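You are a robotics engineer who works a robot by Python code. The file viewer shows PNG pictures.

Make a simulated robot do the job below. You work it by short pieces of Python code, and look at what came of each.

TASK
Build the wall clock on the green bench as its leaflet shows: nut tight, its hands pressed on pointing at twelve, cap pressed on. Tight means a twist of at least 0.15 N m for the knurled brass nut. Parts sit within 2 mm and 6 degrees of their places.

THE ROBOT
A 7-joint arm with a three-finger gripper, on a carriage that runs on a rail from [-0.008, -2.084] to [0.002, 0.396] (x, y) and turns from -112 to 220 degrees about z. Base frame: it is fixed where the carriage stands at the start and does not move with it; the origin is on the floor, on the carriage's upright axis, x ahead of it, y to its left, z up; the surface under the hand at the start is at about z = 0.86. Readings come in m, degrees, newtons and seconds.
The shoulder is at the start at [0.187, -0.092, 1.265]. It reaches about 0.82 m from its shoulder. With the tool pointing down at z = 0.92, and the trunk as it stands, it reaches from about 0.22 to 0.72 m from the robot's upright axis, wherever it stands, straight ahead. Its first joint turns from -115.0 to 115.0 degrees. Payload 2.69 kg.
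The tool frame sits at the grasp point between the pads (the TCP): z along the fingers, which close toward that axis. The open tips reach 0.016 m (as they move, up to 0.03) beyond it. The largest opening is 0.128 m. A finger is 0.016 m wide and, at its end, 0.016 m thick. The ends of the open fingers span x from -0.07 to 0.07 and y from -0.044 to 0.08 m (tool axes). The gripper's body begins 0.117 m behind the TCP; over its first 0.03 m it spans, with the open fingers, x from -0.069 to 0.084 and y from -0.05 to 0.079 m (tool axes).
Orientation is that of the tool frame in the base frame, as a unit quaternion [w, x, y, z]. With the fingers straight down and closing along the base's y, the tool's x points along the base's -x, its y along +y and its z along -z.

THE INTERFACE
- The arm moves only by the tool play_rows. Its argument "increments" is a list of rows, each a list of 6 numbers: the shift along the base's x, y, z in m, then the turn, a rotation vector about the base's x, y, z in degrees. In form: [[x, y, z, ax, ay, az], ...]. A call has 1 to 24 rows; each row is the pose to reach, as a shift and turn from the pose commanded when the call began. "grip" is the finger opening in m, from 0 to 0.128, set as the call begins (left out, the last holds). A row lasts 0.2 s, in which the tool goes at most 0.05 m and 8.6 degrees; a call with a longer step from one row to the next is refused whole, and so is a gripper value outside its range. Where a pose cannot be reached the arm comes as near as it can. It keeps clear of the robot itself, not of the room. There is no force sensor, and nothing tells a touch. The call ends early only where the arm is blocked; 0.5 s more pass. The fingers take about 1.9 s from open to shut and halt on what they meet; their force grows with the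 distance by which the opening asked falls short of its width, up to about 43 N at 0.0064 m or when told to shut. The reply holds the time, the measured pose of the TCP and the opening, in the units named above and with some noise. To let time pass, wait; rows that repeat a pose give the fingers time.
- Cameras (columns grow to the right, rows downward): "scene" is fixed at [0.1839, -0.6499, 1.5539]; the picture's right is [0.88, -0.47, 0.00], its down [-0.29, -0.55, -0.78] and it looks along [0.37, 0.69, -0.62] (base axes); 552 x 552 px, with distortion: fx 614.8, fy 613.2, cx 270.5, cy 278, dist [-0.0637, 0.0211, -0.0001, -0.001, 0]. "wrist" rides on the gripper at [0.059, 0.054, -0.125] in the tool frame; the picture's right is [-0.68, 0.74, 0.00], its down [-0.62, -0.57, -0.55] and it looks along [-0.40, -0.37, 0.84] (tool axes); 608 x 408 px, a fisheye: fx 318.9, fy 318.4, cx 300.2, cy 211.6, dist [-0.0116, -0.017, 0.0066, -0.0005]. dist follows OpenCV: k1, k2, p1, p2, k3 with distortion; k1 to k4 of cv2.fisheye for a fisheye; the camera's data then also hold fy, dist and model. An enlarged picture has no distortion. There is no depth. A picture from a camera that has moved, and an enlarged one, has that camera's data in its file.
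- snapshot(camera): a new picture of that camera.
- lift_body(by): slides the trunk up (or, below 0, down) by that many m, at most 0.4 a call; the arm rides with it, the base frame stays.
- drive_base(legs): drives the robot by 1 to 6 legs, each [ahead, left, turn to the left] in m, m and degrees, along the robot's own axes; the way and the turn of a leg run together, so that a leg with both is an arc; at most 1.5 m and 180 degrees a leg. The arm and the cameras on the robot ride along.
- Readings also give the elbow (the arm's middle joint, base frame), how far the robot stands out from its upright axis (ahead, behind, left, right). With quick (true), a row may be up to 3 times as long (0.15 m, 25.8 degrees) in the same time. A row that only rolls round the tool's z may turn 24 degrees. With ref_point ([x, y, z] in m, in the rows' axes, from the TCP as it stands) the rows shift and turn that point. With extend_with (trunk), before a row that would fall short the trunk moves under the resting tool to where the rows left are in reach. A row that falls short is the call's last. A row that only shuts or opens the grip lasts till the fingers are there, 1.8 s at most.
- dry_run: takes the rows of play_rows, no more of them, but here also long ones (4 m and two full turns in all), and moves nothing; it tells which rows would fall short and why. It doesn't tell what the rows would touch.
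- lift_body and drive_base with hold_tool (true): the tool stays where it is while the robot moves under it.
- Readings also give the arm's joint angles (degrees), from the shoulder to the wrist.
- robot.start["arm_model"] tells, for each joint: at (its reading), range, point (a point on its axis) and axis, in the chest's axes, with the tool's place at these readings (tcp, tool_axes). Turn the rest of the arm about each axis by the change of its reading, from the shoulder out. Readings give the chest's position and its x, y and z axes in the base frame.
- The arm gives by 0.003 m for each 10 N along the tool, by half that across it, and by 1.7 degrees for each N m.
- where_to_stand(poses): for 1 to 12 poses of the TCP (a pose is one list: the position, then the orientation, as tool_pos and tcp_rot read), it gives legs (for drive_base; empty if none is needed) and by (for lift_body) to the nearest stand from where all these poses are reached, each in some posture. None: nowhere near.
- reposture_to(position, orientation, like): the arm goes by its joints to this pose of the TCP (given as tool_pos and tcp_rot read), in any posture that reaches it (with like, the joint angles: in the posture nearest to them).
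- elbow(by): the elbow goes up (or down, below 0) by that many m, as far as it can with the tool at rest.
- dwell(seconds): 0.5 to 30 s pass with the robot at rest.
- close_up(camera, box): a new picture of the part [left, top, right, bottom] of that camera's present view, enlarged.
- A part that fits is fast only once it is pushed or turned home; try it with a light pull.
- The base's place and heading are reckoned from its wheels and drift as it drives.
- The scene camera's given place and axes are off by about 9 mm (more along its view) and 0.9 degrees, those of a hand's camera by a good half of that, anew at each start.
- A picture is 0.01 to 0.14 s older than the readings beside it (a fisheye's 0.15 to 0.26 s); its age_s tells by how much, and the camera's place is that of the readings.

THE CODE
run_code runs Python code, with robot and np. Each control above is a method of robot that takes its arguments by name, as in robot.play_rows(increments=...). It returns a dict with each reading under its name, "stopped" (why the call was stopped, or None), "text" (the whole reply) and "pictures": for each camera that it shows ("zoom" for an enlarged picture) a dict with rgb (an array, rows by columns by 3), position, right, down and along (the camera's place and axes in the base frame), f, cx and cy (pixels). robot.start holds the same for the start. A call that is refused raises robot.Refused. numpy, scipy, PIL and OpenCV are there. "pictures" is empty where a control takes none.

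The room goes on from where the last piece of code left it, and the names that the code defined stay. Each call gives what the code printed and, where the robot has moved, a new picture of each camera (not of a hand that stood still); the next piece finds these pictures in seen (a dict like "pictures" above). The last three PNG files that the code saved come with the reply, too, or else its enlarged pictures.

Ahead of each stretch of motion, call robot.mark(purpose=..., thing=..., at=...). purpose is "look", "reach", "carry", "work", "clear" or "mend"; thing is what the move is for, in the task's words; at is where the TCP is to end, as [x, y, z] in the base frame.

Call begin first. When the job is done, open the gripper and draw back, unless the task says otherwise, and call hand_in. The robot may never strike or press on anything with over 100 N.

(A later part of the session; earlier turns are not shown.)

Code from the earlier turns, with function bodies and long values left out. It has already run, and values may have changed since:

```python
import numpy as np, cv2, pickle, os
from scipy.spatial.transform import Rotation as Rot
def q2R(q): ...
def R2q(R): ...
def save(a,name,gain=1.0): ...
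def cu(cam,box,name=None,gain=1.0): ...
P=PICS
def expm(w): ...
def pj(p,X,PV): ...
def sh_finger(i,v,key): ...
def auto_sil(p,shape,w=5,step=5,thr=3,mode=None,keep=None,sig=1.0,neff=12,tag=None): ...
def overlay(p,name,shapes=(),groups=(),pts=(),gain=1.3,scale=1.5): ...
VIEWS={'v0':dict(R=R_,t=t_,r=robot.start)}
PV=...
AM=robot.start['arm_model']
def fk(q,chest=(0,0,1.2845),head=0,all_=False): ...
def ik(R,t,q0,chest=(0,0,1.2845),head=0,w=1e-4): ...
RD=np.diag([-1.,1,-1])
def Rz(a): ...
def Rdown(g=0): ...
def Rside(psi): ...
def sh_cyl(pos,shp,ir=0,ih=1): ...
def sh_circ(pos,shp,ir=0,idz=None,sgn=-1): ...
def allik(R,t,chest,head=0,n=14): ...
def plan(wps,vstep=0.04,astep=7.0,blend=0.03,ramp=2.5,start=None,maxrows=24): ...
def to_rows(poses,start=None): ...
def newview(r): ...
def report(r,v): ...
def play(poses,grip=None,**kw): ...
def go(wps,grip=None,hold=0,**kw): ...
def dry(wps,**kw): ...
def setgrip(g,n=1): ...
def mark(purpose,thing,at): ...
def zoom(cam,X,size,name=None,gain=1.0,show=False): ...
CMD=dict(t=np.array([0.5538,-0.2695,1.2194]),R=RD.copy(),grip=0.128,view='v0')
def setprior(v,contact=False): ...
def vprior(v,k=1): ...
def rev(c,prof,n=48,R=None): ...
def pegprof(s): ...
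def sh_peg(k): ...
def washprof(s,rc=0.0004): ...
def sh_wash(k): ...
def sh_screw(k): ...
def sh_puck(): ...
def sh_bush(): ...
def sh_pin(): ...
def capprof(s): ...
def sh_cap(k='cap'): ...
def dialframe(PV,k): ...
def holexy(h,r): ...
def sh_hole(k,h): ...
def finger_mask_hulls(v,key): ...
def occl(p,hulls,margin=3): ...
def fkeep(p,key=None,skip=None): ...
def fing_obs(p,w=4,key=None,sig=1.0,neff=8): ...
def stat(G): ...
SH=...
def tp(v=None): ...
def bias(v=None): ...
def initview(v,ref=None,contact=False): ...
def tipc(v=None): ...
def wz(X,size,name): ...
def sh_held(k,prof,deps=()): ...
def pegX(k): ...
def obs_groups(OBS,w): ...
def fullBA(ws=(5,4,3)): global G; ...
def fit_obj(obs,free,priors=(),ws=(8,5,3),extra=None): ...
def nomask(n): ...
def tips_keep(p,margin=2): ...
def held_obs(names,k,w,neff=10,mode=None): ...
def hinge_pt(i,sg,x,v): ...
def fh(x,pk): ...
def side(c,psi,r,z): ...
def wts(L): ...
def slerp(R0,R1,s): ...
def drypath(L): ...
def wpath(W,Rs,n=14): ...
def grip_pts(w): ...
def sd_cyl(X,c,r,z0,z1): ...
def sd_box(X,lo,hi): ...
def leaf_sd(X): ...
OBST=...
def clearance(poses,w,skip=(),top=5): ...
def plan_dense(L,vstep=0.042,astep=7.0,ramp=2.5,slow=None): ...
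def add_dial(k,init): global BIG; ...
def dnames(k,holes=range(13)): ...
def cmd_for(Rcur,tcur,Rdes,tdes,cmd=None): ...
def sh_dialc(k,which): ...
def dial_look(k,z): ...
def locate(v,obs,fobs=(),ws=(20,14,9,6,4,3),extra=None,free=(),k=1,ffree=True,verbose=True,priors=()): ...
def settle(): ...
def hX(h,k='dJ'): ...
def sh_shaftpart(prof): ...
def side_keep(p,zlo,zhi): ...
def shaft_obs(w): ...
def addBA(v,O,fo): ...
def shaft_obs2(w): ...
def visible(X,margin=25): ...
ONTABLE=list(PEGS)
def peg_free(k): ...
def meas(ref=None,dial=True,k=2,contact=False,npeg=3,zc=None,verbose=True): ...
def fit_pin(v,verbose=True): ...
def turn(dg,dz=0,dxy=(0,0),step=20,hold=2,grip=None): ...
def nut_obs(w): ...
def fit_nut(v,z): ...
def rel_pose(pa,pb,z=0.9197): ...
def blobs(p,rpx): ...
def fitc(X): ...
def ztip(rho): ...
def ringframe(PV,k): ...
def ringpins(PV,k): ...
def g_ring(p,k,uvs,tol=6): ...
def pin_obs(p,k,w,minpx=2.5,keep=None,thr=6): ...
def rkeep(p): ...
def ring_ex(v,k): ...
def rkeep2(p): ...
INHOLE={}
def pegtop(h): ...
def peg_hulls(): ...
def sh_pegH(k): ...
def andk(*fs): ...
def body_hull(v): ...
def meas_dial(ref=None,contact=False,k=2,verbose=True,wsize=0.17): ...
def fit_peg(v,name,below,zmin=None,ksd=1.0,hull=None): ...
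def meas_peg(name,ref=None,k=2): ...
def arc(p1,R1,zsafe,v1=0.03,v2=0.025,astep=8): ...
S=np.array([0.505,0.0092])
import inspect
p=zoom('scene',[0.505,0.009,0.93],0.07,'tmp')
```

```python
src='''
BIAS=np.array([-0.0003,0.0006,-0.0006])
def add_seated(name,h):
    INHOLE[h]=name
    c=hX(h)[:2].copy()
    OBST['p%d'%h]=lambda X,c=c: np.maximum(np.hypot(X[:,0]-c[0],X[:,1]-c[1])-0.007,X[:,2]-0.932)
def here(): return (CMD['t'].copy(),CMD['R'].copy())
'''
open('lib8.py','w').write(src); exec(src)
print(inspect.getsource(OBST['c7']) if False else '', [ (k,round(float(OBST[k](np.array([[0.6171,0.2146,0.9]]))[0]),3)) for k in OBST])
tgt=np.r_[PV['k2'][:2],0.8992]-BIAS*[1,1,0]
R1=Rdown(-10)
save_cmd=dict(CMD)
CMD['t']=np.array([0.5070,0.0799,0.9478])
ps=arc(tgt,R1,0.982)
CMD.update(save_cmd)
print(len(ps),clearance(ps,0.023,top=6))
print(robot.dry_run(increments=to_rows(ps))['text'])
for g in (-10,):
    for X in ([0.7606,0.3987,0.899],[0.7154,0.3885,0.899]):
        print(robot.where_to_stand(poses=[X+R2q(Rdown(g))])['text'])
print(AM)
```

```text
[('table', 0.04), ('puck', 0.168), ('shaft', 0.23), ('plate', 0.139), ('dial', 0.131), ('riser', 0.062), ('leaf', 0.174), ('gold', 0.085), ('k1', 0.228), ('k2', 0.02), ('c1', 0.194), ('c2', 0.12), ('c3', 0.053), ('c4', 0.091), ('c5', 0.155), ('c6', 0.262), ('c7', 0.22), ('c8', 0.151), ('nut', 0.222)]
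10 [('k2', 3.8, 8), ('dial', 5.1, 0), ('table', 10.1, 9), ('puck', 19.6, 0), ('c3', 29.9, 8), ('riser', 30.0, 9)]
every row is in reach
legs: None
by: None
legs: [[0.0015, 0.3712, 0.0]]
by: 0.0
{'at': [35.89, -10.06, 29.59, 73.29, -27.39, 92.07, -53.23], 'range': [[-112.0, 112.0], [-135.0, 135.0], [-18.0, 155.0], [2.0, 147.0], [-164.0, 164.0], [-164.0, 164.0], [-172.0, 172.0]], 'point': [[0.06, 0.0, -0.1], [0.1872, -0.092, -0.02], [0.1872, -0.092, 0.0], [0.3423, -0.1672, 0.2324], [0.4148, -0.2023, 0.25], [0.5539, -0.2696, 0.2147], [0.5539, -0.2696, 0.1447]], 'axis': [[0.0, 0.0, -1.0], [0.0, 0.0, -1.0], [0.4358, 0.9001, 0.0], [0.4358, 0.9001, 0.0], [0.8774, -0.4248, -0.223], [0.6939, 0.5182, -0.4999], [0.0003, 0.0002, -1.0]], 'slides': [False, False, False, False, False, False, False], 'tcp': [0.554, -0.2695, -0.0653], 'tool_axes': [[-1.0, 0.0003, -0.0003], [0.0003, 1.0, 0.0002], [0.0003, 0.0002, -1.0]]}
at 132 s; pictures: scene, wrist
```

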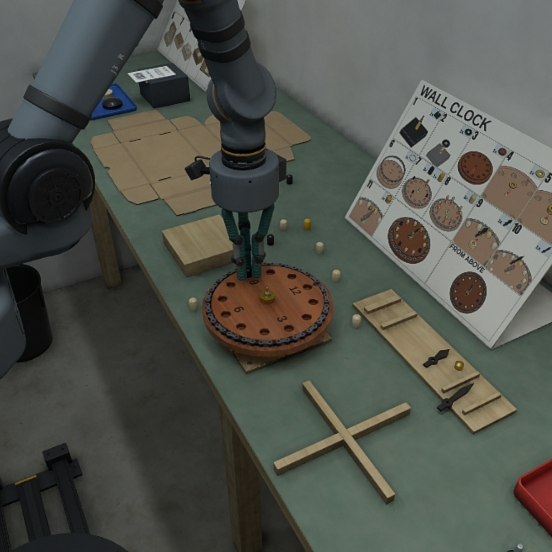

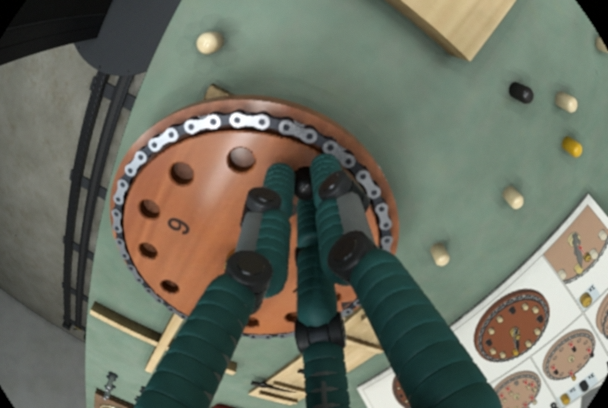

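```python
mark('work','black peg in hole 9',[0.507,0.080,0.9486])
play([(np.array([0.5070,0.0799,0.9486]),CMD['R'].copy())])
add_seated('k3',9)
mark('clear','black peg in hole 9',[0.507,0.080,0.975])
setgrip(0.023)
mark('reach','black peg',tgt)
ps=arc(tgt,R1,0.982)
play(ps+[ps[-1]]*2)
meas_peg('k2',ref='v65')
p=zoom('scene',hX(9)+[0,0,0.004],0.07,'tmp'); save(p,'a',1.5)
```

```text
v72 t=133.0 stop: None cmd [0.507  0.0799 0.9486] read-cmd [-0.2 -1.3 -0.5] cam-cmd [-1.   0.2  0.8] rot [-0.12 -0.14  0.1 ] w 0.0131 q [0.8, -16.7, 35.2, 126.2, -5.7, 21.6, 25.6] chest [-0.0003, 0.0003, 1.2239]
v73 t=133.8 stop: None cmd [0.507  0.0799 0.9486] read-cmd [-0.4 -1.7 -0.2] cam-cmd [-1.2 -0.2  1. ] rot [-0.06 -0.2   0.08] w 0.0232 q [0.9, -16.7, 35.1, 126.3, -5.6, 21.5, 25.5] chest [-0.0004, 0.0002, 1.2239]
v74 t=136.3 stop: None cmd [0.6174 0.214  0.8992] read-cmd [ 1.3  0.3 -0.3] cam-cmd [0.6 1.8 0.2] rot [ 0.1  -0.26  0.01] w 0.0232 q [-11.3, -13.2, 60.5, 79.4, -12.1, 46.6, 22.2] chest [-0.0001, 0.0003, 1.2238]
v74 tip [0.6182 0.2161 0.8697] bias [ 0.79  2.13 -0.31] [0.02 0.08 0.31] tip-peg [1.  1.5 9.9] | c3:100/1.0 gold:94/0.4 0:25/0.4 1:40/0.3 2:45/0.4 0:26/0.3 1:61/0.7 2:58/0.8 k2:167/0.8
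at 136 s; pictures: scene, wrist, o1.png, a.png
```

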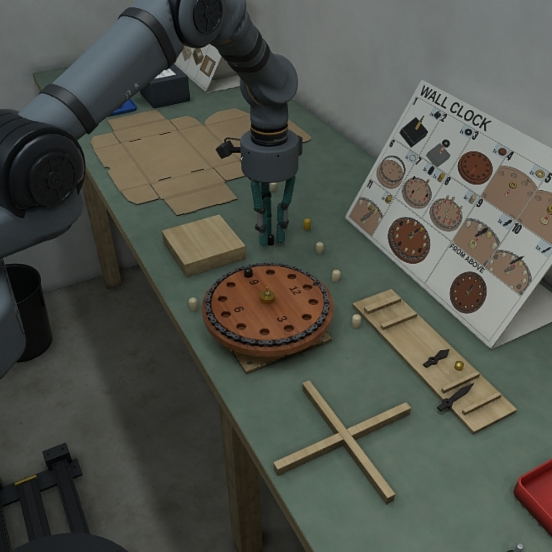

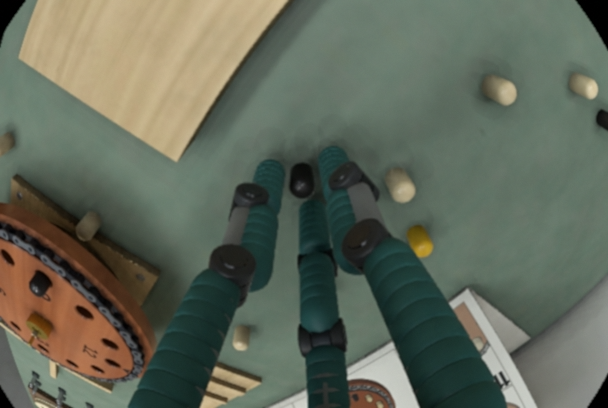

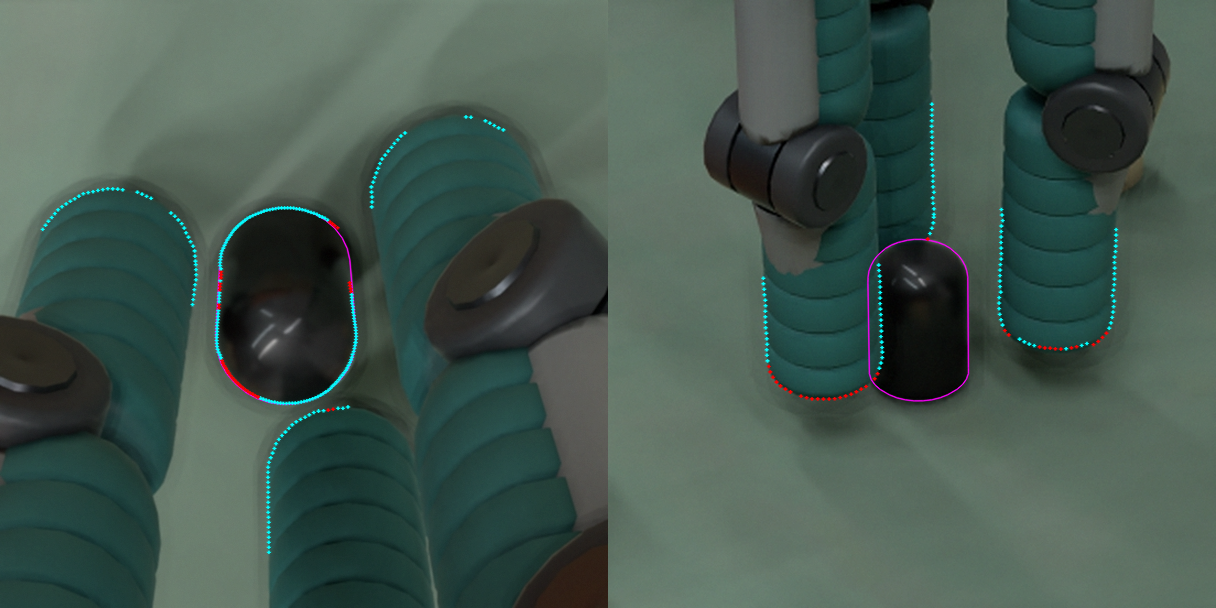

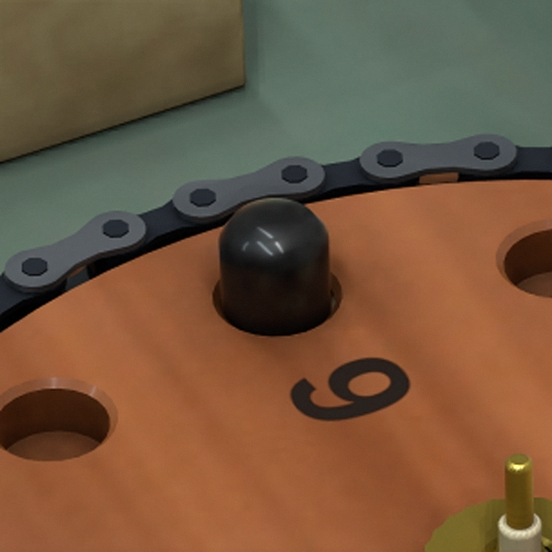

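```python
src='''
def take(name,dz=0.0,corr=True,h0=0.0094):
    """close on the peg, centring on it as the fingers shut"""
    d=np.r_[PV[name][:2],PV['ztab'][0]+h0]-tipc() if corr else np.zeros(3)
    d=np.where(abs(d)<0.0004,0,d)
    r=play([(CMD['t']+d,CMD['R'].copy())]*2,0.005)
    ONTABLE.remove(name); OBST.pop(name,None)
    return r
def hover(h,g,z=0.9620,zs=0.982,b=None):
    b=BIAS if b is None else b
    return np.r_[hX(h)[:2]-b[:2],z],Rdown(g)
'''
open('lib8.py','a').write(src); exec(src)
mark('reach','black peg',CMD['t'])
r=take('k2')
assert 0.0115<r['width']<0.0145
t1,R1=hover(3,-15)
mark('carry','black peg to hole 3',np.r_[t1[:2],0.948])
ps=arc(t1,R1,0.984)
print(len(ps),clearance(ps,0.013,top=5))
play(ps+[ps[-1]]*2)
v=meas_dial(ref='v67'); d=fit_peg(v,'k2',0.0105)
print('peg-hole',((d[:3]-hX(3))*1000).round(2))
```

```text
v75 t=137.0 stop: None cmd [0.6164 0.2124 0.8987] read-cmd [0.3 1.  1. ] cam-cmd [-0.3  0.9  1.6] rot [ 0.08 -0.29 -0.01] w 0.0132 q [-11.0, -13.3, 60.2, 80.3, -11.9, 45.9, 22.3] chest [-0.0001, 0.0003, 1.2238]
12 [('dial', 12.8, 11), ('shaft', 15.7, 8), ('table', 17.8, 0), ('nut', 24.7, 8), ('p9', 25.7, 6)]
v76 t=140.1 stop: None cmd [ 0.5043 -0.0625  0.962 ] read-cmd [ 0.7 -0.4 -0.1] cam-cmd [-0.5  0.3  1.7] rot [ 0.   -0.24 -0.11] w 0.0131 q [14.6, -10.1, 31.7, 128.5, -5.8, 22.8, 4.9] chest [0.0001, 0.0004, 1.2238]
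v76 tip [ 0.504  -0.0626  0.9346] bias [-0.29 -0.13  0.78] [0.   0.1  0.03] dial [0.5053 0.0093 0.919 ] [-1.07  0.01  0.02] ring [-0.5  0.7] | 0:41/0.3 2:52/0.3 0:6/0.1 1:55/0.4 2:52/0.2 scene:76/0.1 wrist:34/0.1 out:86/0.1 all:82/0.1
  peg bottom [ 0.5042 -0.0626  0.924 ] tilt [-0.2 -1.4] below tips 10.6 sd [0.07 0.08 0.07] wf:33/0.5 sf:25/0.6
peg-hole [ 0.2  -0.71  5.01]
at 140 s; pictures: scene, wrist, o1.png
```

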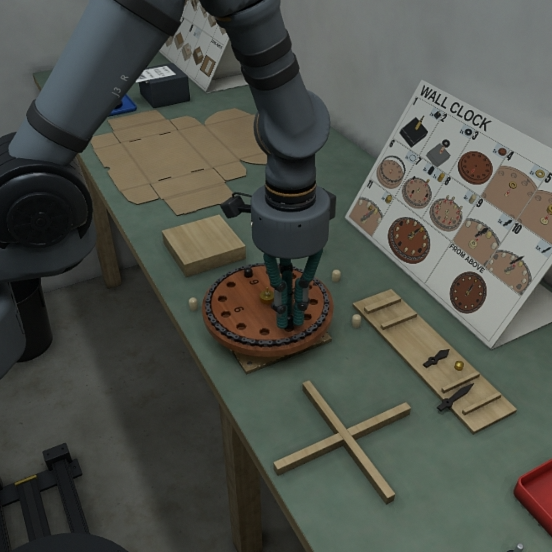

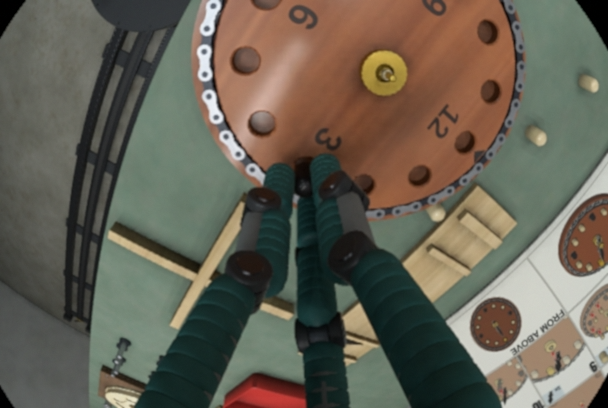

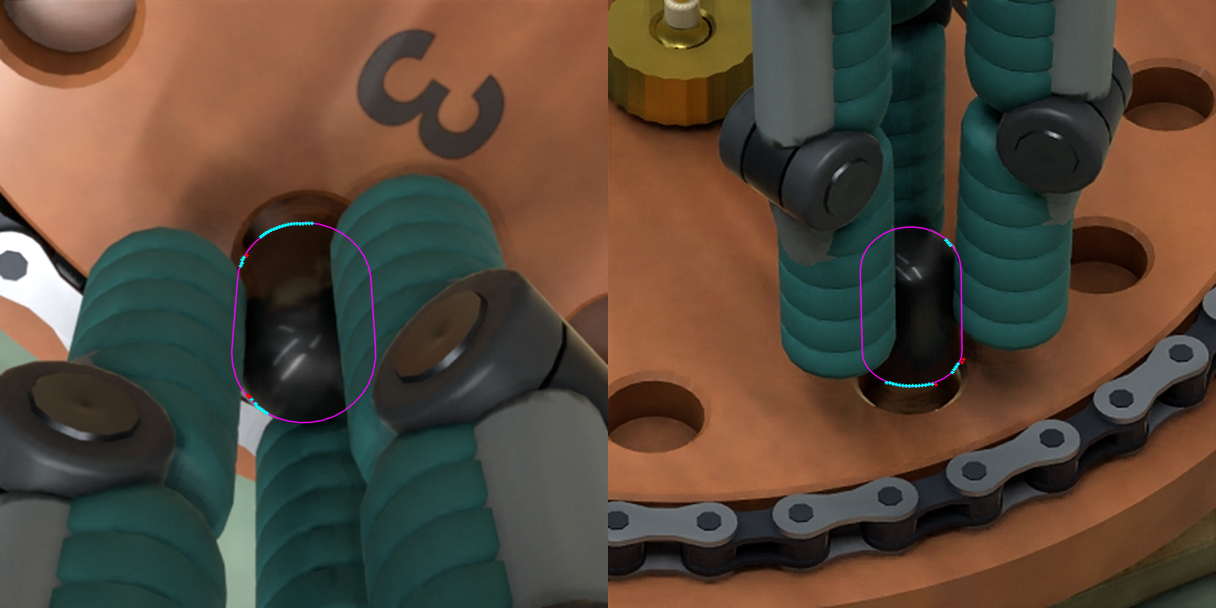

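```python
src='''
def insert(d,h,press=0.0015,hold=0):
    e=hX(h)[:2]-d[:2]; t0=CMD['t'].copy(); R=CMD['R'].copy(); dz=d[2]-0.9117+press
    ps=[(t0+np.r_[e,-0.002],R),(t0+np.r_[e,-0.0065],R),(t0+np.r_[e,-0.0115],R),(t0+np.r_[e,-dz],R)]
    return play(ps+[ps[-1]]*hold)
'''
open('lib8.py','a').write(src); exec(src)
mark('work','press black peg into hole 3',np.r_[hX(3)[:2],0.948])
insert(d,3,0.0047,hold=2)
v=meas_dial(ref='v76',contact=True); d2=fit_peg(v,'k2',0.0102,zmin=0.9195)
print('peg-hole',((d2[:3]-hX(3))*1000).round(2))
```

```text
v77 t=141.3 stop: None cmd [ 0.5041 -0.0618  0.945 ] read-cmd [-0.6 -0.4  5.6] cam-cmd [-1.1  0.6  5.2] rot [-0.01 -0.55 -0.21] w 0.0131 q [14.5, -10.0, 34.2, 128.7, -4.9, 19.5, 5.8] chest [-0.001, -0.0012, 1.2233]
v77 tip [ 0.5037 -0.0621  0.922 ] bias [-0.58 -0.32  5.29] [-0.02 -0.4  -0.15] dial [0.5053 0.0092 0.919 ] [-1.2   0.08  0.03] ring [-0.6  0.7] | 0:40/0.3 2:51/0.4 0:4/0.5 1:54/0.2 2:51/0.3 scene:74/0.3 wrist:34/0.2 out:86/0.1 all:76/0.1
  peg bottom [ 0.5037 -0.0624  0.9115] tilt [-0.8 -0.4] below tips 10.5 sd [0.55 0.54 0.21] wf:9/0.8 sf:3/0.4
peg-hole [-0.11 -0.38 -7.48]
at 141 s; pictures: scene, wrist, o1.png
```

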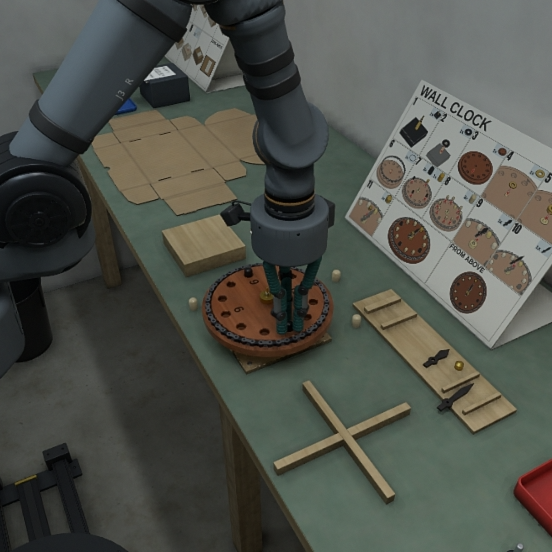

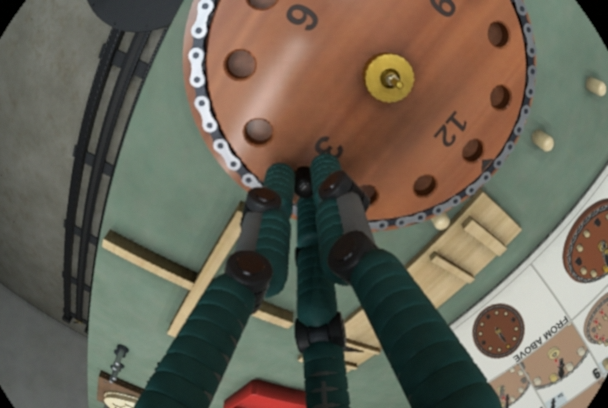

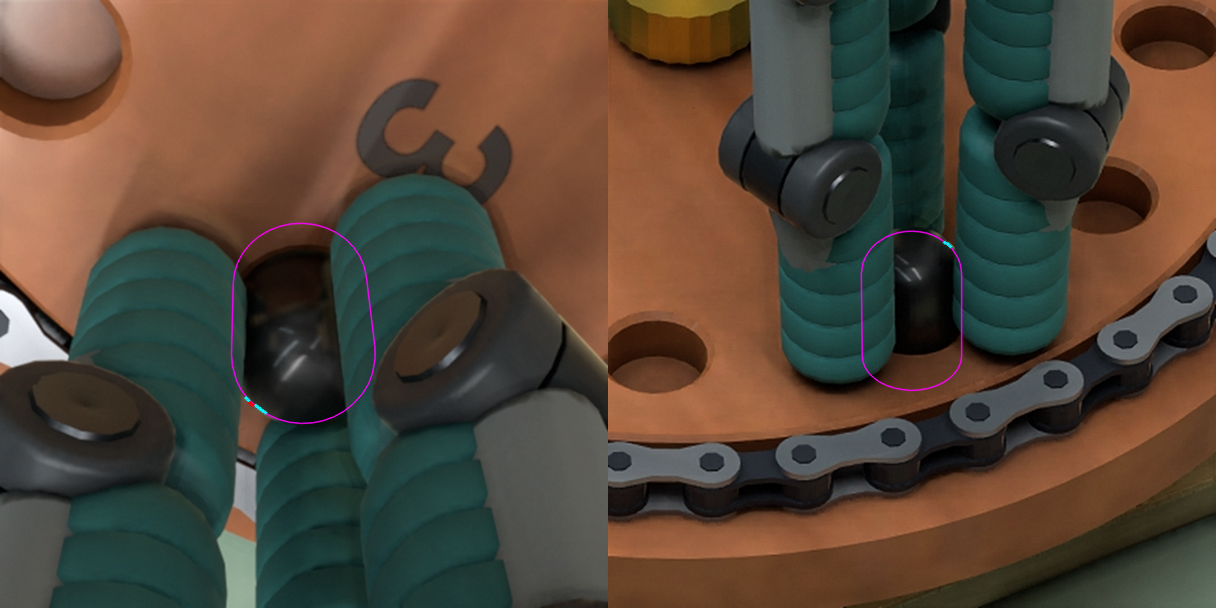

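```python
q=CMD['last']['joint angles']
def Rlean(g,az,tilt):
    ax=Rz(az)@[0,-1,0]
    return expm(ax*np.radians(tilt))@Rdown(g)
print(Rlean(0,0,10)[:,2])
for yb in (0.26,0.30,0.34,0.38):
    for ch in (1.224,):
        out=[]
        for nm in ('k1','c1','gold','c2','c6'):
            X=PV[nm][:2]; az=np.degrees(np.arctan2(X[1]-yb,X[0]))
            for tilt in np.arange(0,15,0.5):
                R=Rlean(-10,az,tilt); t=np.r_[X,0.8703]-R[:,2]*0.0283
                qq,e=ik(R,t,[0,-10,80,40,0,60,10],chest=(0.001,yb,ch))
                t2=t+[0,0,0.05]
                q2,e2=ik(R,t2,qq,chest=(0.001,yb,ch))
                if e<2e-4 and qq[3]>12: break
            out.append('%s %.1f q4=%.0f'%(nm,tilt,qq[3]))
        print(yb,ch,out)
for ch in (1.10,1.15,1.19,1.224,1.26):
    yb=0.34; nm='k1'
    X=PV[nm][:2]; az=np.degrees(np.arctan2(X[1]-yb,X[0]))
    for tilt in np.arange(0,15,0.5):
        R=Rlean(-10,az,tilt); t=np.r_[X,0.8703]-R[:,2]*0.0283
        qq,e=ik(R,t,[0,-10,80,40,0,60,10],chest=(0.001,yb,ch))
        if e<2e-4 and qq[3]>12: break
    print(ch,tilt,qq.round(0),fk(qq,(0.001,yb,ch),all_=True)[2].round(3).tolist())
for X,tl in (([0.7606,0.3987],4),([0.7606,0.3987],6),([0.7606,0.3987],8),([0.7606,0.3987],10)):
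    R=Rlean(-10,5,tl); t=np.r_[X,0.8703]-R[:,2]*0.0283
    print(tl,robot.where_to_stand(poses=[list(map(float,t))+list(map(float,R2q(R)))])['text'].replace('\n',' '))
```

```text
[ 0.1736  0.     -0.9848]
0.26 1.224 ['k1 6.5 q4=24', 'c1 0.0 q4=40', 'gold 0.0 q4=57', 'c2 0.0 q4=73', 'c6 0.0 q4=52']
0.3 1.224 ['k1 5.0 q4=20', 'c1 0.0 q4=46', 'gold 0.0 q4=55', 'c2 0.0 q4=75', 'c6 0.0 q4=33']
0.34 1.224 ['k1 4.5 q4=26', 'c1 0.0 q4=49', 'gold 0.0 q4=51', 'c2 0.0 q4=76', 'c6 3.0 q4=21']
0.38 1.224 ['k1 4.0 q4=25', 'c1 0.0 q4=51', 'gold 0.0 q4=45', 'c2 0.0 q4=75', 'c6 7.5 q4=23']
1.1 5.0 [ -3.  -2.  71.  23. -30.  97. -14.] [[0.061, 0.34, 1.0], [0.218, 0.349, 1.08], [0.218, 0.349, 1.1], [0.5, 0.375, 1.159], [0.576, 0.382, 1.189], [0.734, 0.397, 1.177], [0.74, 0.397, 1.108]]
1.15 4.0 [ -3.  -2.  77.  22. -27.  92. -12.] [[0.061, 0.34, 1.05], [0.218, 0.349, 1.13], [0.218, 0.349, 1.15], [0.504, 0.375, 1.179], [0.583, 0.383, 1.202], [0.739, 0.397, 1.178], [0.744, 0.397, 1.108]]
1.19 4.0 [ -3.  -3.  81.  24. -25.  85.  -9.] [[0.061, 0.34, 1.09], [0.218, 0.348, 1.17], [0.218, 0.348, 1.19], [0.506, 0.375, 1.202], [0.586, 0.383, 1.217], [0.739, 0.397, 1.178], [0.744, 0.397, 1.108]]
1.224 4.5 [ -2.  -3.  84.  26. -22.  78.  -7.] [[0.061, 0.34, 1.124], [0.218, 0.346, 1.204], [0.218, 0.346, 1.224], [0.506, 0.374, 1.221], [0.587, 0.382, 1.23], [0.736, 0.397, 1.178], [0.742, 0.397, 1.108]]
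1.26 5.0 [ -4.  -2.  90.  20. -22.  77.  -6.] [[0.061, 0.34, 1.16], [0.218, 0.35, 1.24], [0.218, 0.35, 1.26], [0.504, 0.376, 1.224], [0.585, 0.383, 1.232], [0.734, 0.397, 1.177], [0.74, 0.397, 1.108]]
4 legs: None by: None
6 legs: [[0.0015, 0.3712, 0.0], [0.0, 0.0, 15.0]] by: 0.0
8 legs: [[0.0015, 0.393, 0.0]] by: 0.0
10 legs: [[0.0015, 0.393, 0.0]] by: 0.0
at 141 s; pictures: scene, wrist
```

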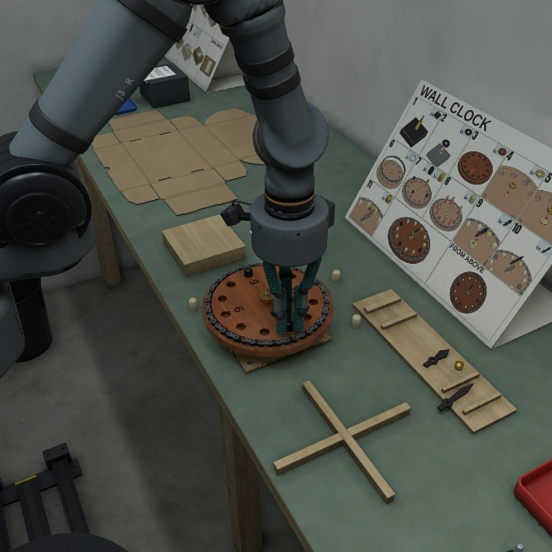

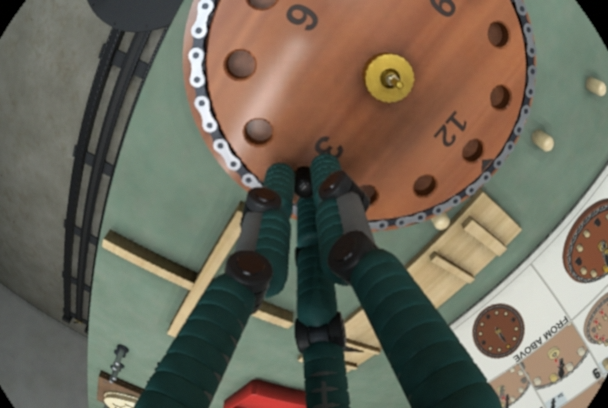

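```python
add_seated('k2',3)
YB=0.33
t1=np.array([PV['gold'][0],PV['gold'][1]-YB,0.965]); R1=Rdown(-10)
st=(CMD['t']+[0,0,0.0042],CMD['R'])
ps=plan([(np.r_[st[0][:2],0.985],None,0.03),(t1,R1,0.045)],blend=0.02,ramp=2,start=st)
print(len(ps),clearance(ps,0.023,top=5))
print(robot.dry_run(increments=to_rows(ps))['text'])
dr=[(t1+[0,y,0],R1) for y in np.linspace(0,YB,12)]
print(clearance(dr,0.023,top=5))
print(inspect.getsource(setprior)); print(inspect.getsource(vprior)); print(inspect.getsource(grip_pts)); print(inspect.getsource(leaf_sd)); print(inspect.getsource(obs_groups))
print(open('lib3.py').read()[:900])
```

```text
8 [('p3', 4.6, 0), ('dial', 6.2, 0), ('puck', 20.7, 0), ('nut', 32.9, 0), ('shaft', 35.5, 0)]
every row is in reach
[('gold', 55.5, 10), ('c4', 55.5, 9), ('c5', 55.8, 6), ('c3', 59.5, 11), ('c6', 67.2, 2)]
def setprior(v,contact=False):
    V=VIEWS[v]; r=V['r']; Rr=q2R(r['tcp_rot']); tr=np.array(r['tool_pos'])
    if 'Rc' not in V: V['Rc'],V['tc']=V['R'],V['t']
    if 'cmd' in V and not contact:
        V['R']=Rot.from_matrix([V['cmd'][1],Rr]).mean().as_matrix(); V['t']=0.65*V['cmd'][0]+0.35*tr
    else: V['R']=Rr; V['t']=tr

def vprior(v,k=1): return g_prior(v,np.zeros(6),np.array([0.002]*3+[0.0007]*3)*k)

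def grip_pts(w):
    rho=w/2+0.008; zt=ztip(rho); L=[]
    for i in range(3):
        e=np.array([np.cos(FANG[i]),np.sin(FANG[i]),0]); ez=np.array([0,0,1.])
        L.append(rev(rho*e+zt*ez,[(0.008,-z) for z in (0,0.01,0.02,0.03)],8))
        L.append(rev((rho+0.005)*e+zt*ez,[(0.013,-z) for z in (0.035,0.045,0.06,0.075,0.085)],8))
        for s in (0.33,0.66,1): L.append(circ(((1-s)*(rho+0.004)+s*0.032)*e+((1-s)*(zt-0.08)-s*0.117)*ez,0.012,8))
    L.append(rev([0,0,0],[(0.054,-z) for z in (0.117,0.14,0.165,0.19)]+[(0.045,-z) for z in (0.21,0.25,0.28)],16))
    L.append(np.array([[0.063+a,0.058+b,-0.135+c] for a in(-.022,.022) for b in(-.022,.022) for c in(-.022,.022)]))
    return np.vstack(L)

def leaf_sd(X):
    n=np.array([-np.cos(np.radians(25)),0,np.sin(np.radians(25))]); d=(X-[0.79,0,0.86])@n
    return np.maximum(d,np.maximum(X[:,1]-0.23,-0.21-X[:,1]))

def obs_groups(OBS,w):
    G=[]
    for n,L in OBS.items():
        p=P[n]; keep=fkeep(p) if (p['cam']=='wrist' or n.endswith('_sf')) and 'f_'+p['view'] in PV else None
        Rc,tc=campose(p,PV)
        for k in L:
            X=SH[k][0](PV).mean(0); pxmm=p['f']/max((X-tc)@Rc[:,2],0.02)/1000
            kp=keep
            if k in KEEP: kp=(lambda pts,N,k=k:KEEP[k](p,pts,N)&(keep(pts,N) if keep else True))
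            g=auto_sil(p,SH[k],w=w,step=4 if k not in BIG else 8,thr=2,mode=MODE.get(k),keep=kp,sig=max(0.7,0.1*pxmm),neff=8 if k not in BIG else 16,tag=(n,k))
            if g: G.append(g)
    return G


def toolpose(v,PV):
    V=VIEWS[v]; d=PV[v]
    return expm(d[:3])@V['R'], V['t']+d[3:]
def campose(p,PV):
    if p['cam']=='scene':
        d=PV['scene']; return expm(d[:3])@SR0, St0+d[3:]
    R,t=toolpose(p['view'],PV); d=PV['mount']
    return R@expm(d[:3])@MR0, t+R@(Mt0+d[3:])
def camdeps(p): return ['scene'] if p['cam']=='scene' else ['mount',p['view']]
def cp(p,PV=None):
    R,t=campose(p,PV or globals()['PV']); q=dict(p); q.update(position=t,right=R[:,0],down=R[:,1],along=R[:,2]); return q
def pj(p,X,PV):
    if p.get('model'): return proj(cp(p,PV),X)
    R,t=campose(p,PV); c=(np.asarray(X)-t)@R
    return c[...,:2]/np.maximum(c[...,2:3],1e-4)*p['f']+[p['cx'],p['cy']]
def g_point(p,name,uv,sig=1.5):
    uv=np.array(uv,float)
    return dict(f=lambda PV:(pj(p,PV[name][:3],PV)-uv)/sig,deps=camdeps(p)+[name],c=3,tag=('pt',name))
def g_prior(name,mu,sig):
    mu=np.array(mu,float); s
at 141 s; pictures: scene, wrist
```

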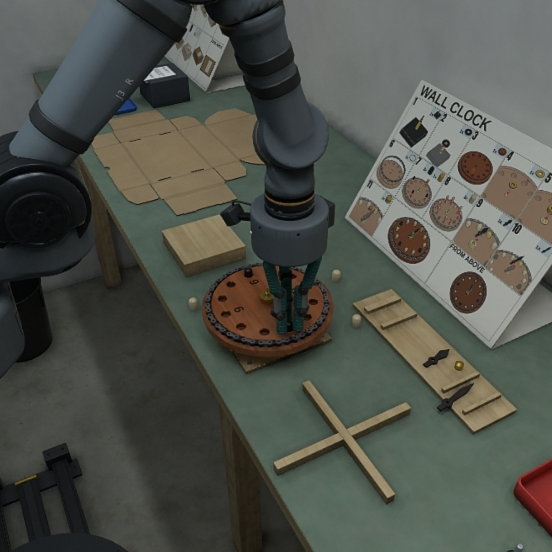

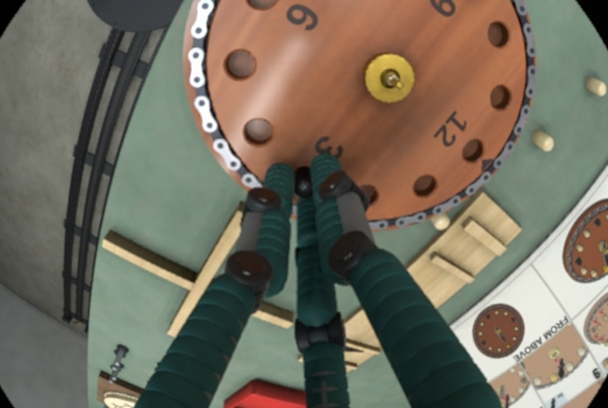

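```python
mark('clear','black peg in hole 3',np.r_[st[0][:2],0.975])
play([st]); setgrip(0.023)
mark('reach','gold peg',np.r_[PV['gold'][:2],0.8988])
ps=plan([(np.r_[CMD['t'][:2],0.985],None,0.03),(t1,R1,0.045)],blend=0.02,ramp=2)
play(ps+[ps[-1]])
v=meas(ref='v76',dial=True,k=2)
HH0=np.array([0.6874,-0.1823,0.8715]); MH0=np.array([0.6533,-0.257,0.8715])
for nm,X,s in (('hh',HH0+[0.012,0,0],0.085),('mh',MH0+[0.02,0.003,0],0.10),('tray',[0.68,-0.215,0.87],0.2)):
    p=wz(X,s,nm)
save(P[v+'_hh'],'a',1.4); save(P[v+'_mh'],'b',1.4); save(P[v+'_tray'],'c',1.4)
```

```text
v78 t=141.8 stop: None cmd [ 0.5041 -0.0618  0.9492] read-cmd [-0.5 -0.2  1.5] cam-cmd [-0.7  1.   1.6] rot [-0.08 -0.32 -0.17] w 0.0131 q [14.3, -9.9, 34.0, 128.7, -5.5, 19.9, 6.2] chest [0.0001, -0.0002, 1.2237]
v79 t=142.3 stop: None cmd [ 0.5041 -0.0618  0.9492] read-cmd [ 1.  -0.2 -0.4] cam-cmd [0.1 0.7 0.9] rot [-0.19 -0.35 -0.08] w 0.0232 q [14.3, -10.0, 34.2, 128.8, -5.2, 19.5, 6.2] chest [-0.0, -0.0001, 1.2239]
v80 t=144.4 stop: None cmd [ 0.7057 -0.1029  0.965 ] read-cmd [ 0.2 -0.6  0.4] cam-cmd [-1.3  1.2 -0.2] rot [ 0.22 -0.01 -0.01] w 0.0232 q [12.6, -4.6, 64.3, 52.3, -20.8, 75.0, -19.2] chest [0.0003, -0.0001, 1.2239]
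v80 tip [ 0.7074 -0.1     0.9326] bias [ 2.27  2.59 -3.13] [0.63 0.96 1.68] dial [0.5058 0.0106 0.918 ] [-1.05  0.21 -0.06] ['c6'] mad 0.43
at 144 s; pictures: scene, wrist, a.png, b.png, c.png
```

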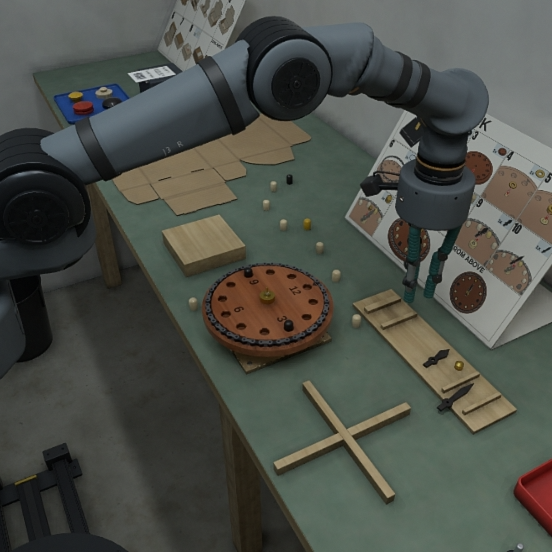

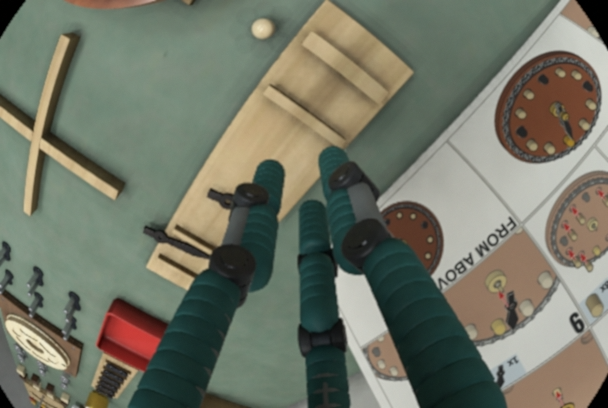

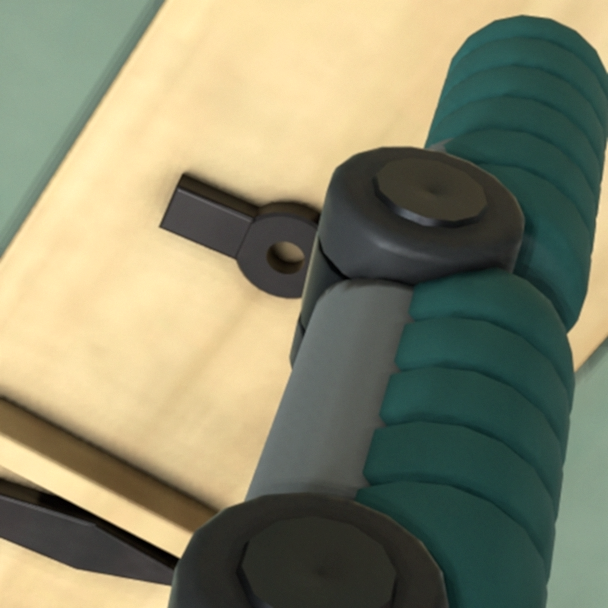

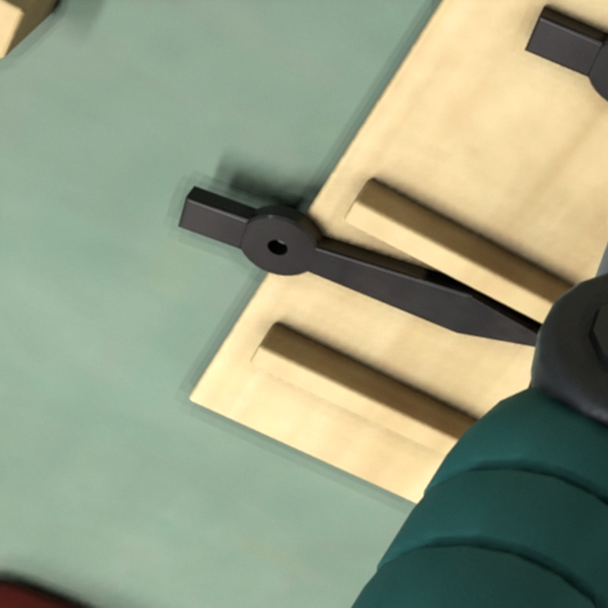

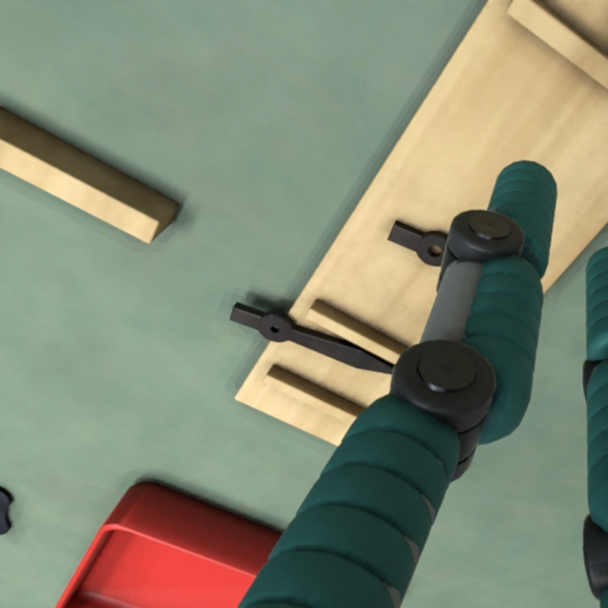

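```python
PV['dJ']=PV['dJ_v77'].copy()
v='v80'
for k_ in (v,): PV[k_]=np.zeros(6)
initview(v,'v76')
wz(pegX('c6'),0.08,'c6')
G=locate(v,{v+'_c6':['c6']},[v+'_wf',v+'_sf'],k=1.5)
a=cu('wrist',[485,35,608,175]); b=cu('wrist',[420,230,590,400]); c=cu('wrist',[520,150,608,290])
save(a,'a',1.1); save(b,'b',1.1)
zoom('scene',[S[0],S[1],0.915],0.24,v+'_sd'); save(P[v+'_sd'],'c',1.4)
zoom('scene',HH0+[0.012,0,0],0.085,v+'_shh'); zoom('scene',MH0+[0.02,0.003,0],0.10,v+'_smh')
```

```text
v80 bias [ 0.21  1.03 -1.24] [0.35 0.38 0.01] sd [0.2  0.22 0.25] f [0.0195 0.0292 0.0219] tip [ 0.7057 -0.1017  0.9345]
  mad c6:97/0.7 0:33/0.3 1:34/0.1 2:43/0.3 1:52/0.2 2:46/0.3
at 144 s; pictures: a.png, b.png, c.png
```

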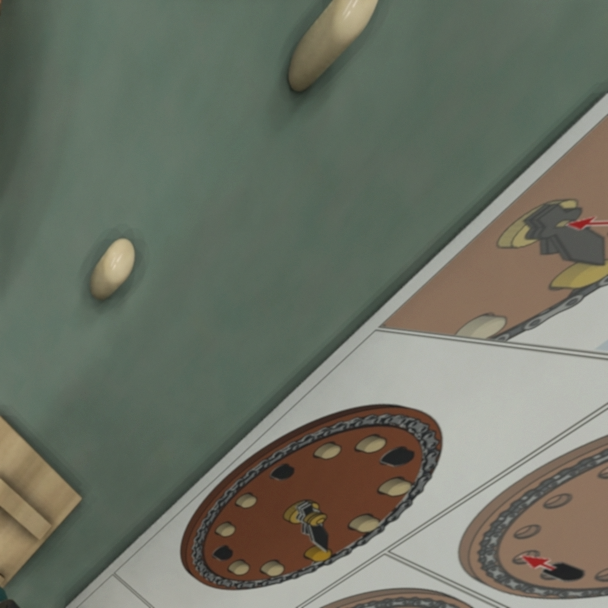

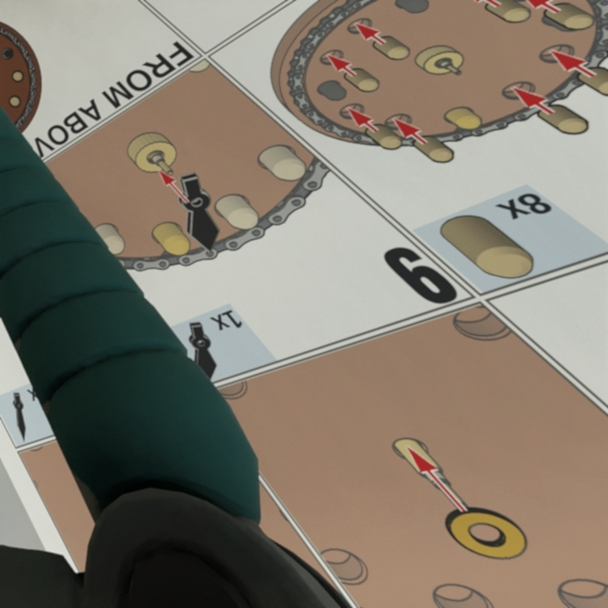

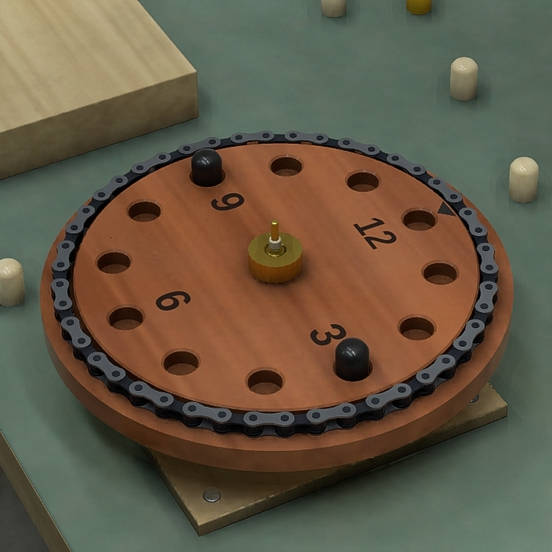

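```python
src='''
def drive(dy):
    x0=np.array(CMD['last']['robot x, y, heading'])
    r=robot.drive_base(legs=[[0.0,float(dy),0.0]])
    x1=np.array(r['robot x, y, heading']); print(r['text'])
    CMD['t']=CMD['t']+np.r_[x1[:2]-x0[:2],0]
    r=dict(r); r['pictures']={}
    v=newview(r); report(r,v); return r
'''
open('lib8.py','a').write(src); exec(src)
print(CMD['last']['robot x, y, heading'])
r=drive(YB)
v=CMD['view']; initview(v,'v80'); tc=tipc(v)
zoom('scene',tc+[0,0,0.003],0.10,v+'_sf'); wz(tc+[0,0,0.002],0.07,'wf')
a=overlay(VIEWS[v]['w'],None,[SH[k] for k in ONTABLE],scale=2)
b=overlay(P[v+'_sf'],None,[sh_finger(i,v,'f_'+v) for i in range(3)],scale=1.5)
save(a,'a'); save(b,'b')
```

```text
[-0.0025, 0.0018, -0.0]
time_s: 147.0
tool_pos: [0.706, 0.2261, 0.9643]
tcp_rot: [0.0, 0.085, 0.996, 0.001]
width: 0.0232
joint angles: [12.6, -4.6, 64.0, 52.8, -20.7, 74.5, -19.0]
elbow: [0.4829, 0.2549, 1.3167]
trunk travel left (down, up): [-0.841, 0.149]
robot x, y, heading: [0.0019, 0.3269, -0.2]
stands out: [0.778, 0.218, 0.279, 2.622]
chest position: [0.0013, 0.3284, 1.2238]
chest axes: [[1.0, 0.0003, 0.0003], [-0.0003, 1.0, -0.0003], [-0.0003, 0.0003, 1.0]]
v81 t=147.0 stop: None cmd [0.7101 0.2222 0.965 ] read-cmd [-4.1  3.9 -0.7] cam-cmd [-3.5  3.6  0.4] rot [ 0.12 -0.21  0.18] w 0.0232 q [12.6, -4.6, 64.0, 52.8, -20.7, 74.5, -19.0] chest [0.0013, 0.3284, 1.2238]
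at 147 s; pictures: scene, wrist, a.png, b.png
```

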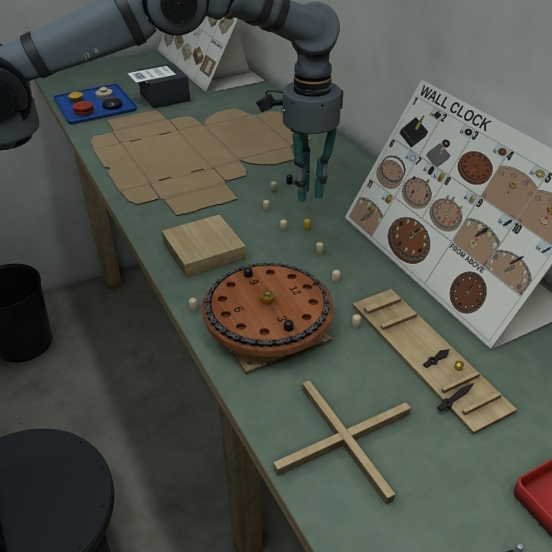

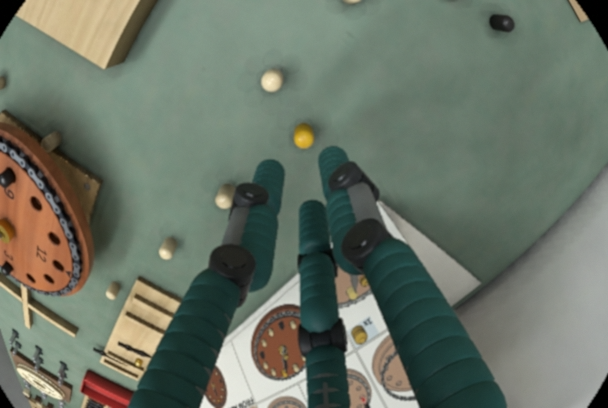

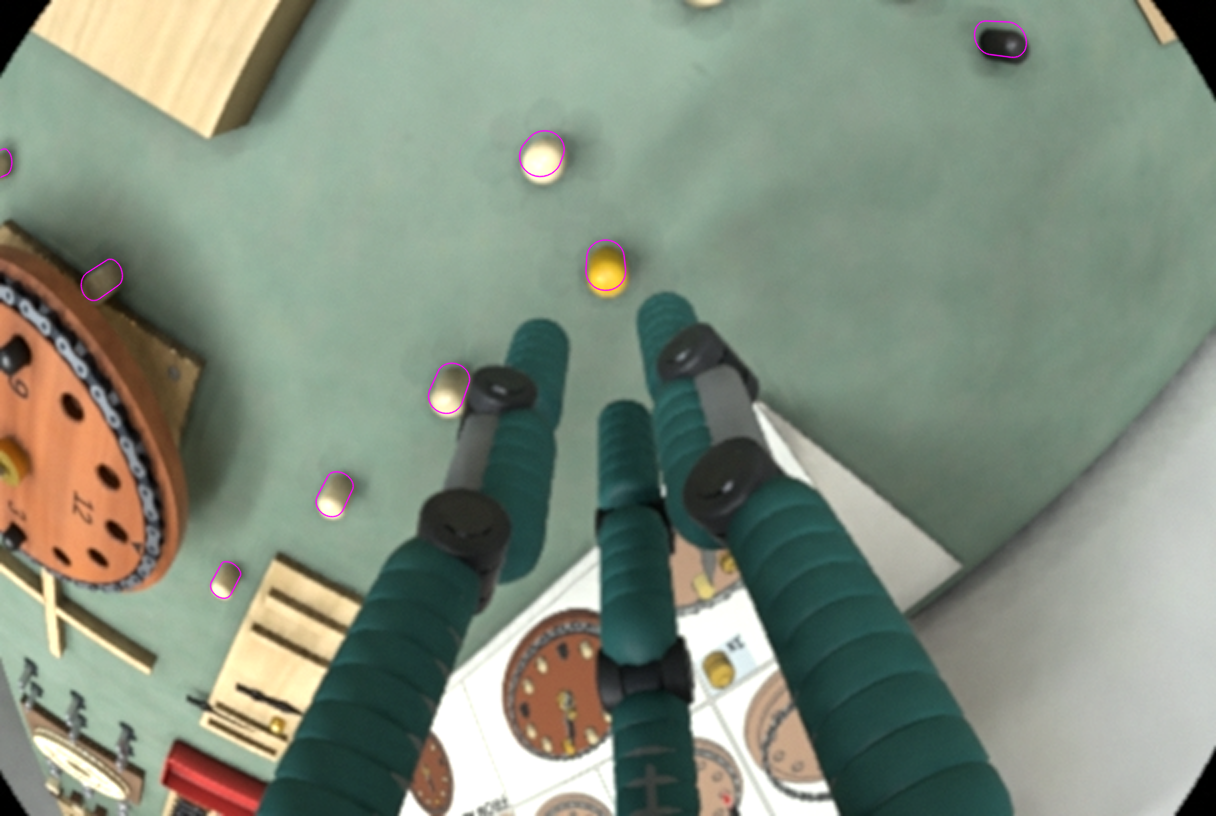

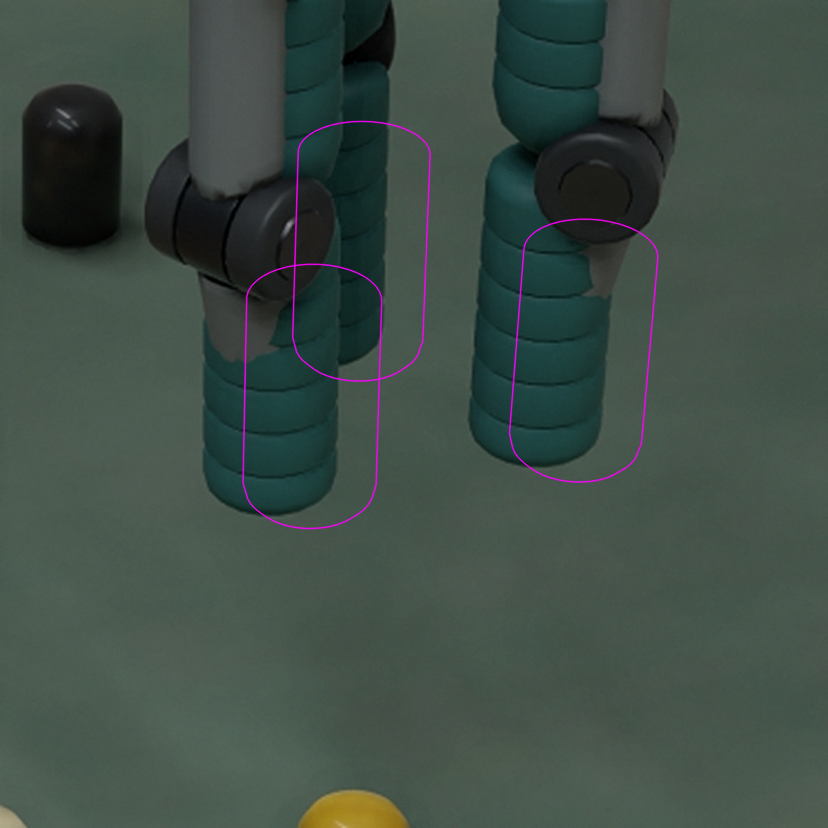

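```python
CMD['t']=np.array([0.7057+0.001,-0.1029+0.3285,0.965]); VIEWS[v]['cmd']=(CMD['t'].copy(),CMD['R'].copy())
initview(v,'v80')
O={}
for k_ in ('gold','c3','c5','c6','k1','c8'):
    wz(pegX(k_),0.08,k_); O[v+'_'+k_]=[k_]
Os={n:O[n] for n in O if n[4:] in('gold','c3','c5','c6')}
G=locate(v,Os,[v+'_wf',v+'_sf'],k=3)
for k_ in ('k1','c1','c2','gold','c3','c4'): zoom('scene',pegX(k_),0.07,v+'_s'+k_)
old={k:PV[k].copy() for k in ONTABLE}
fit_obj({v+'_k1':['k1'],v+'_sk1':['k1']},['k1'])
print(old['k1'],PV['k1'])
a=overlay(VIEWS[v]['w'],None,[SH[k] for k in ONTABLE],scale=2); save(a,'a')
b=np.hstack([overlay(P[v+'_s'+k_],None,[SH[k_]],scale=0.7,gain=1.5) for k_ in ('k1','c1','c2','gold')]); save(b,'b')
```

```text
v81 bias [-1.19 -0.12  0.22] [ 0.21 -0.7   0.25] sd [0.07 0.06 0.13] f [0.0196 0.0292 0.0185] tip [0.7059 0.2256 0.9361]
  mad gold:98/0.9 c3:85/2.2 c5:106/0.8 c6:86/0.4 0:32/0.2 1:34/0.1 2:43/0.3 0:26/0.4 1:58/0.4 2:53/0.8
{('v81_k1', 'k1'): (25, 2.14), ('v81_sk1', 'k1'): (106, 0.74)}
k1 [0.7607 0.3986] [0.06 0.08]
[0.7606 0.3987] [0.7607 0.3986]
at 147 s; pictures: a.png, b.png
```

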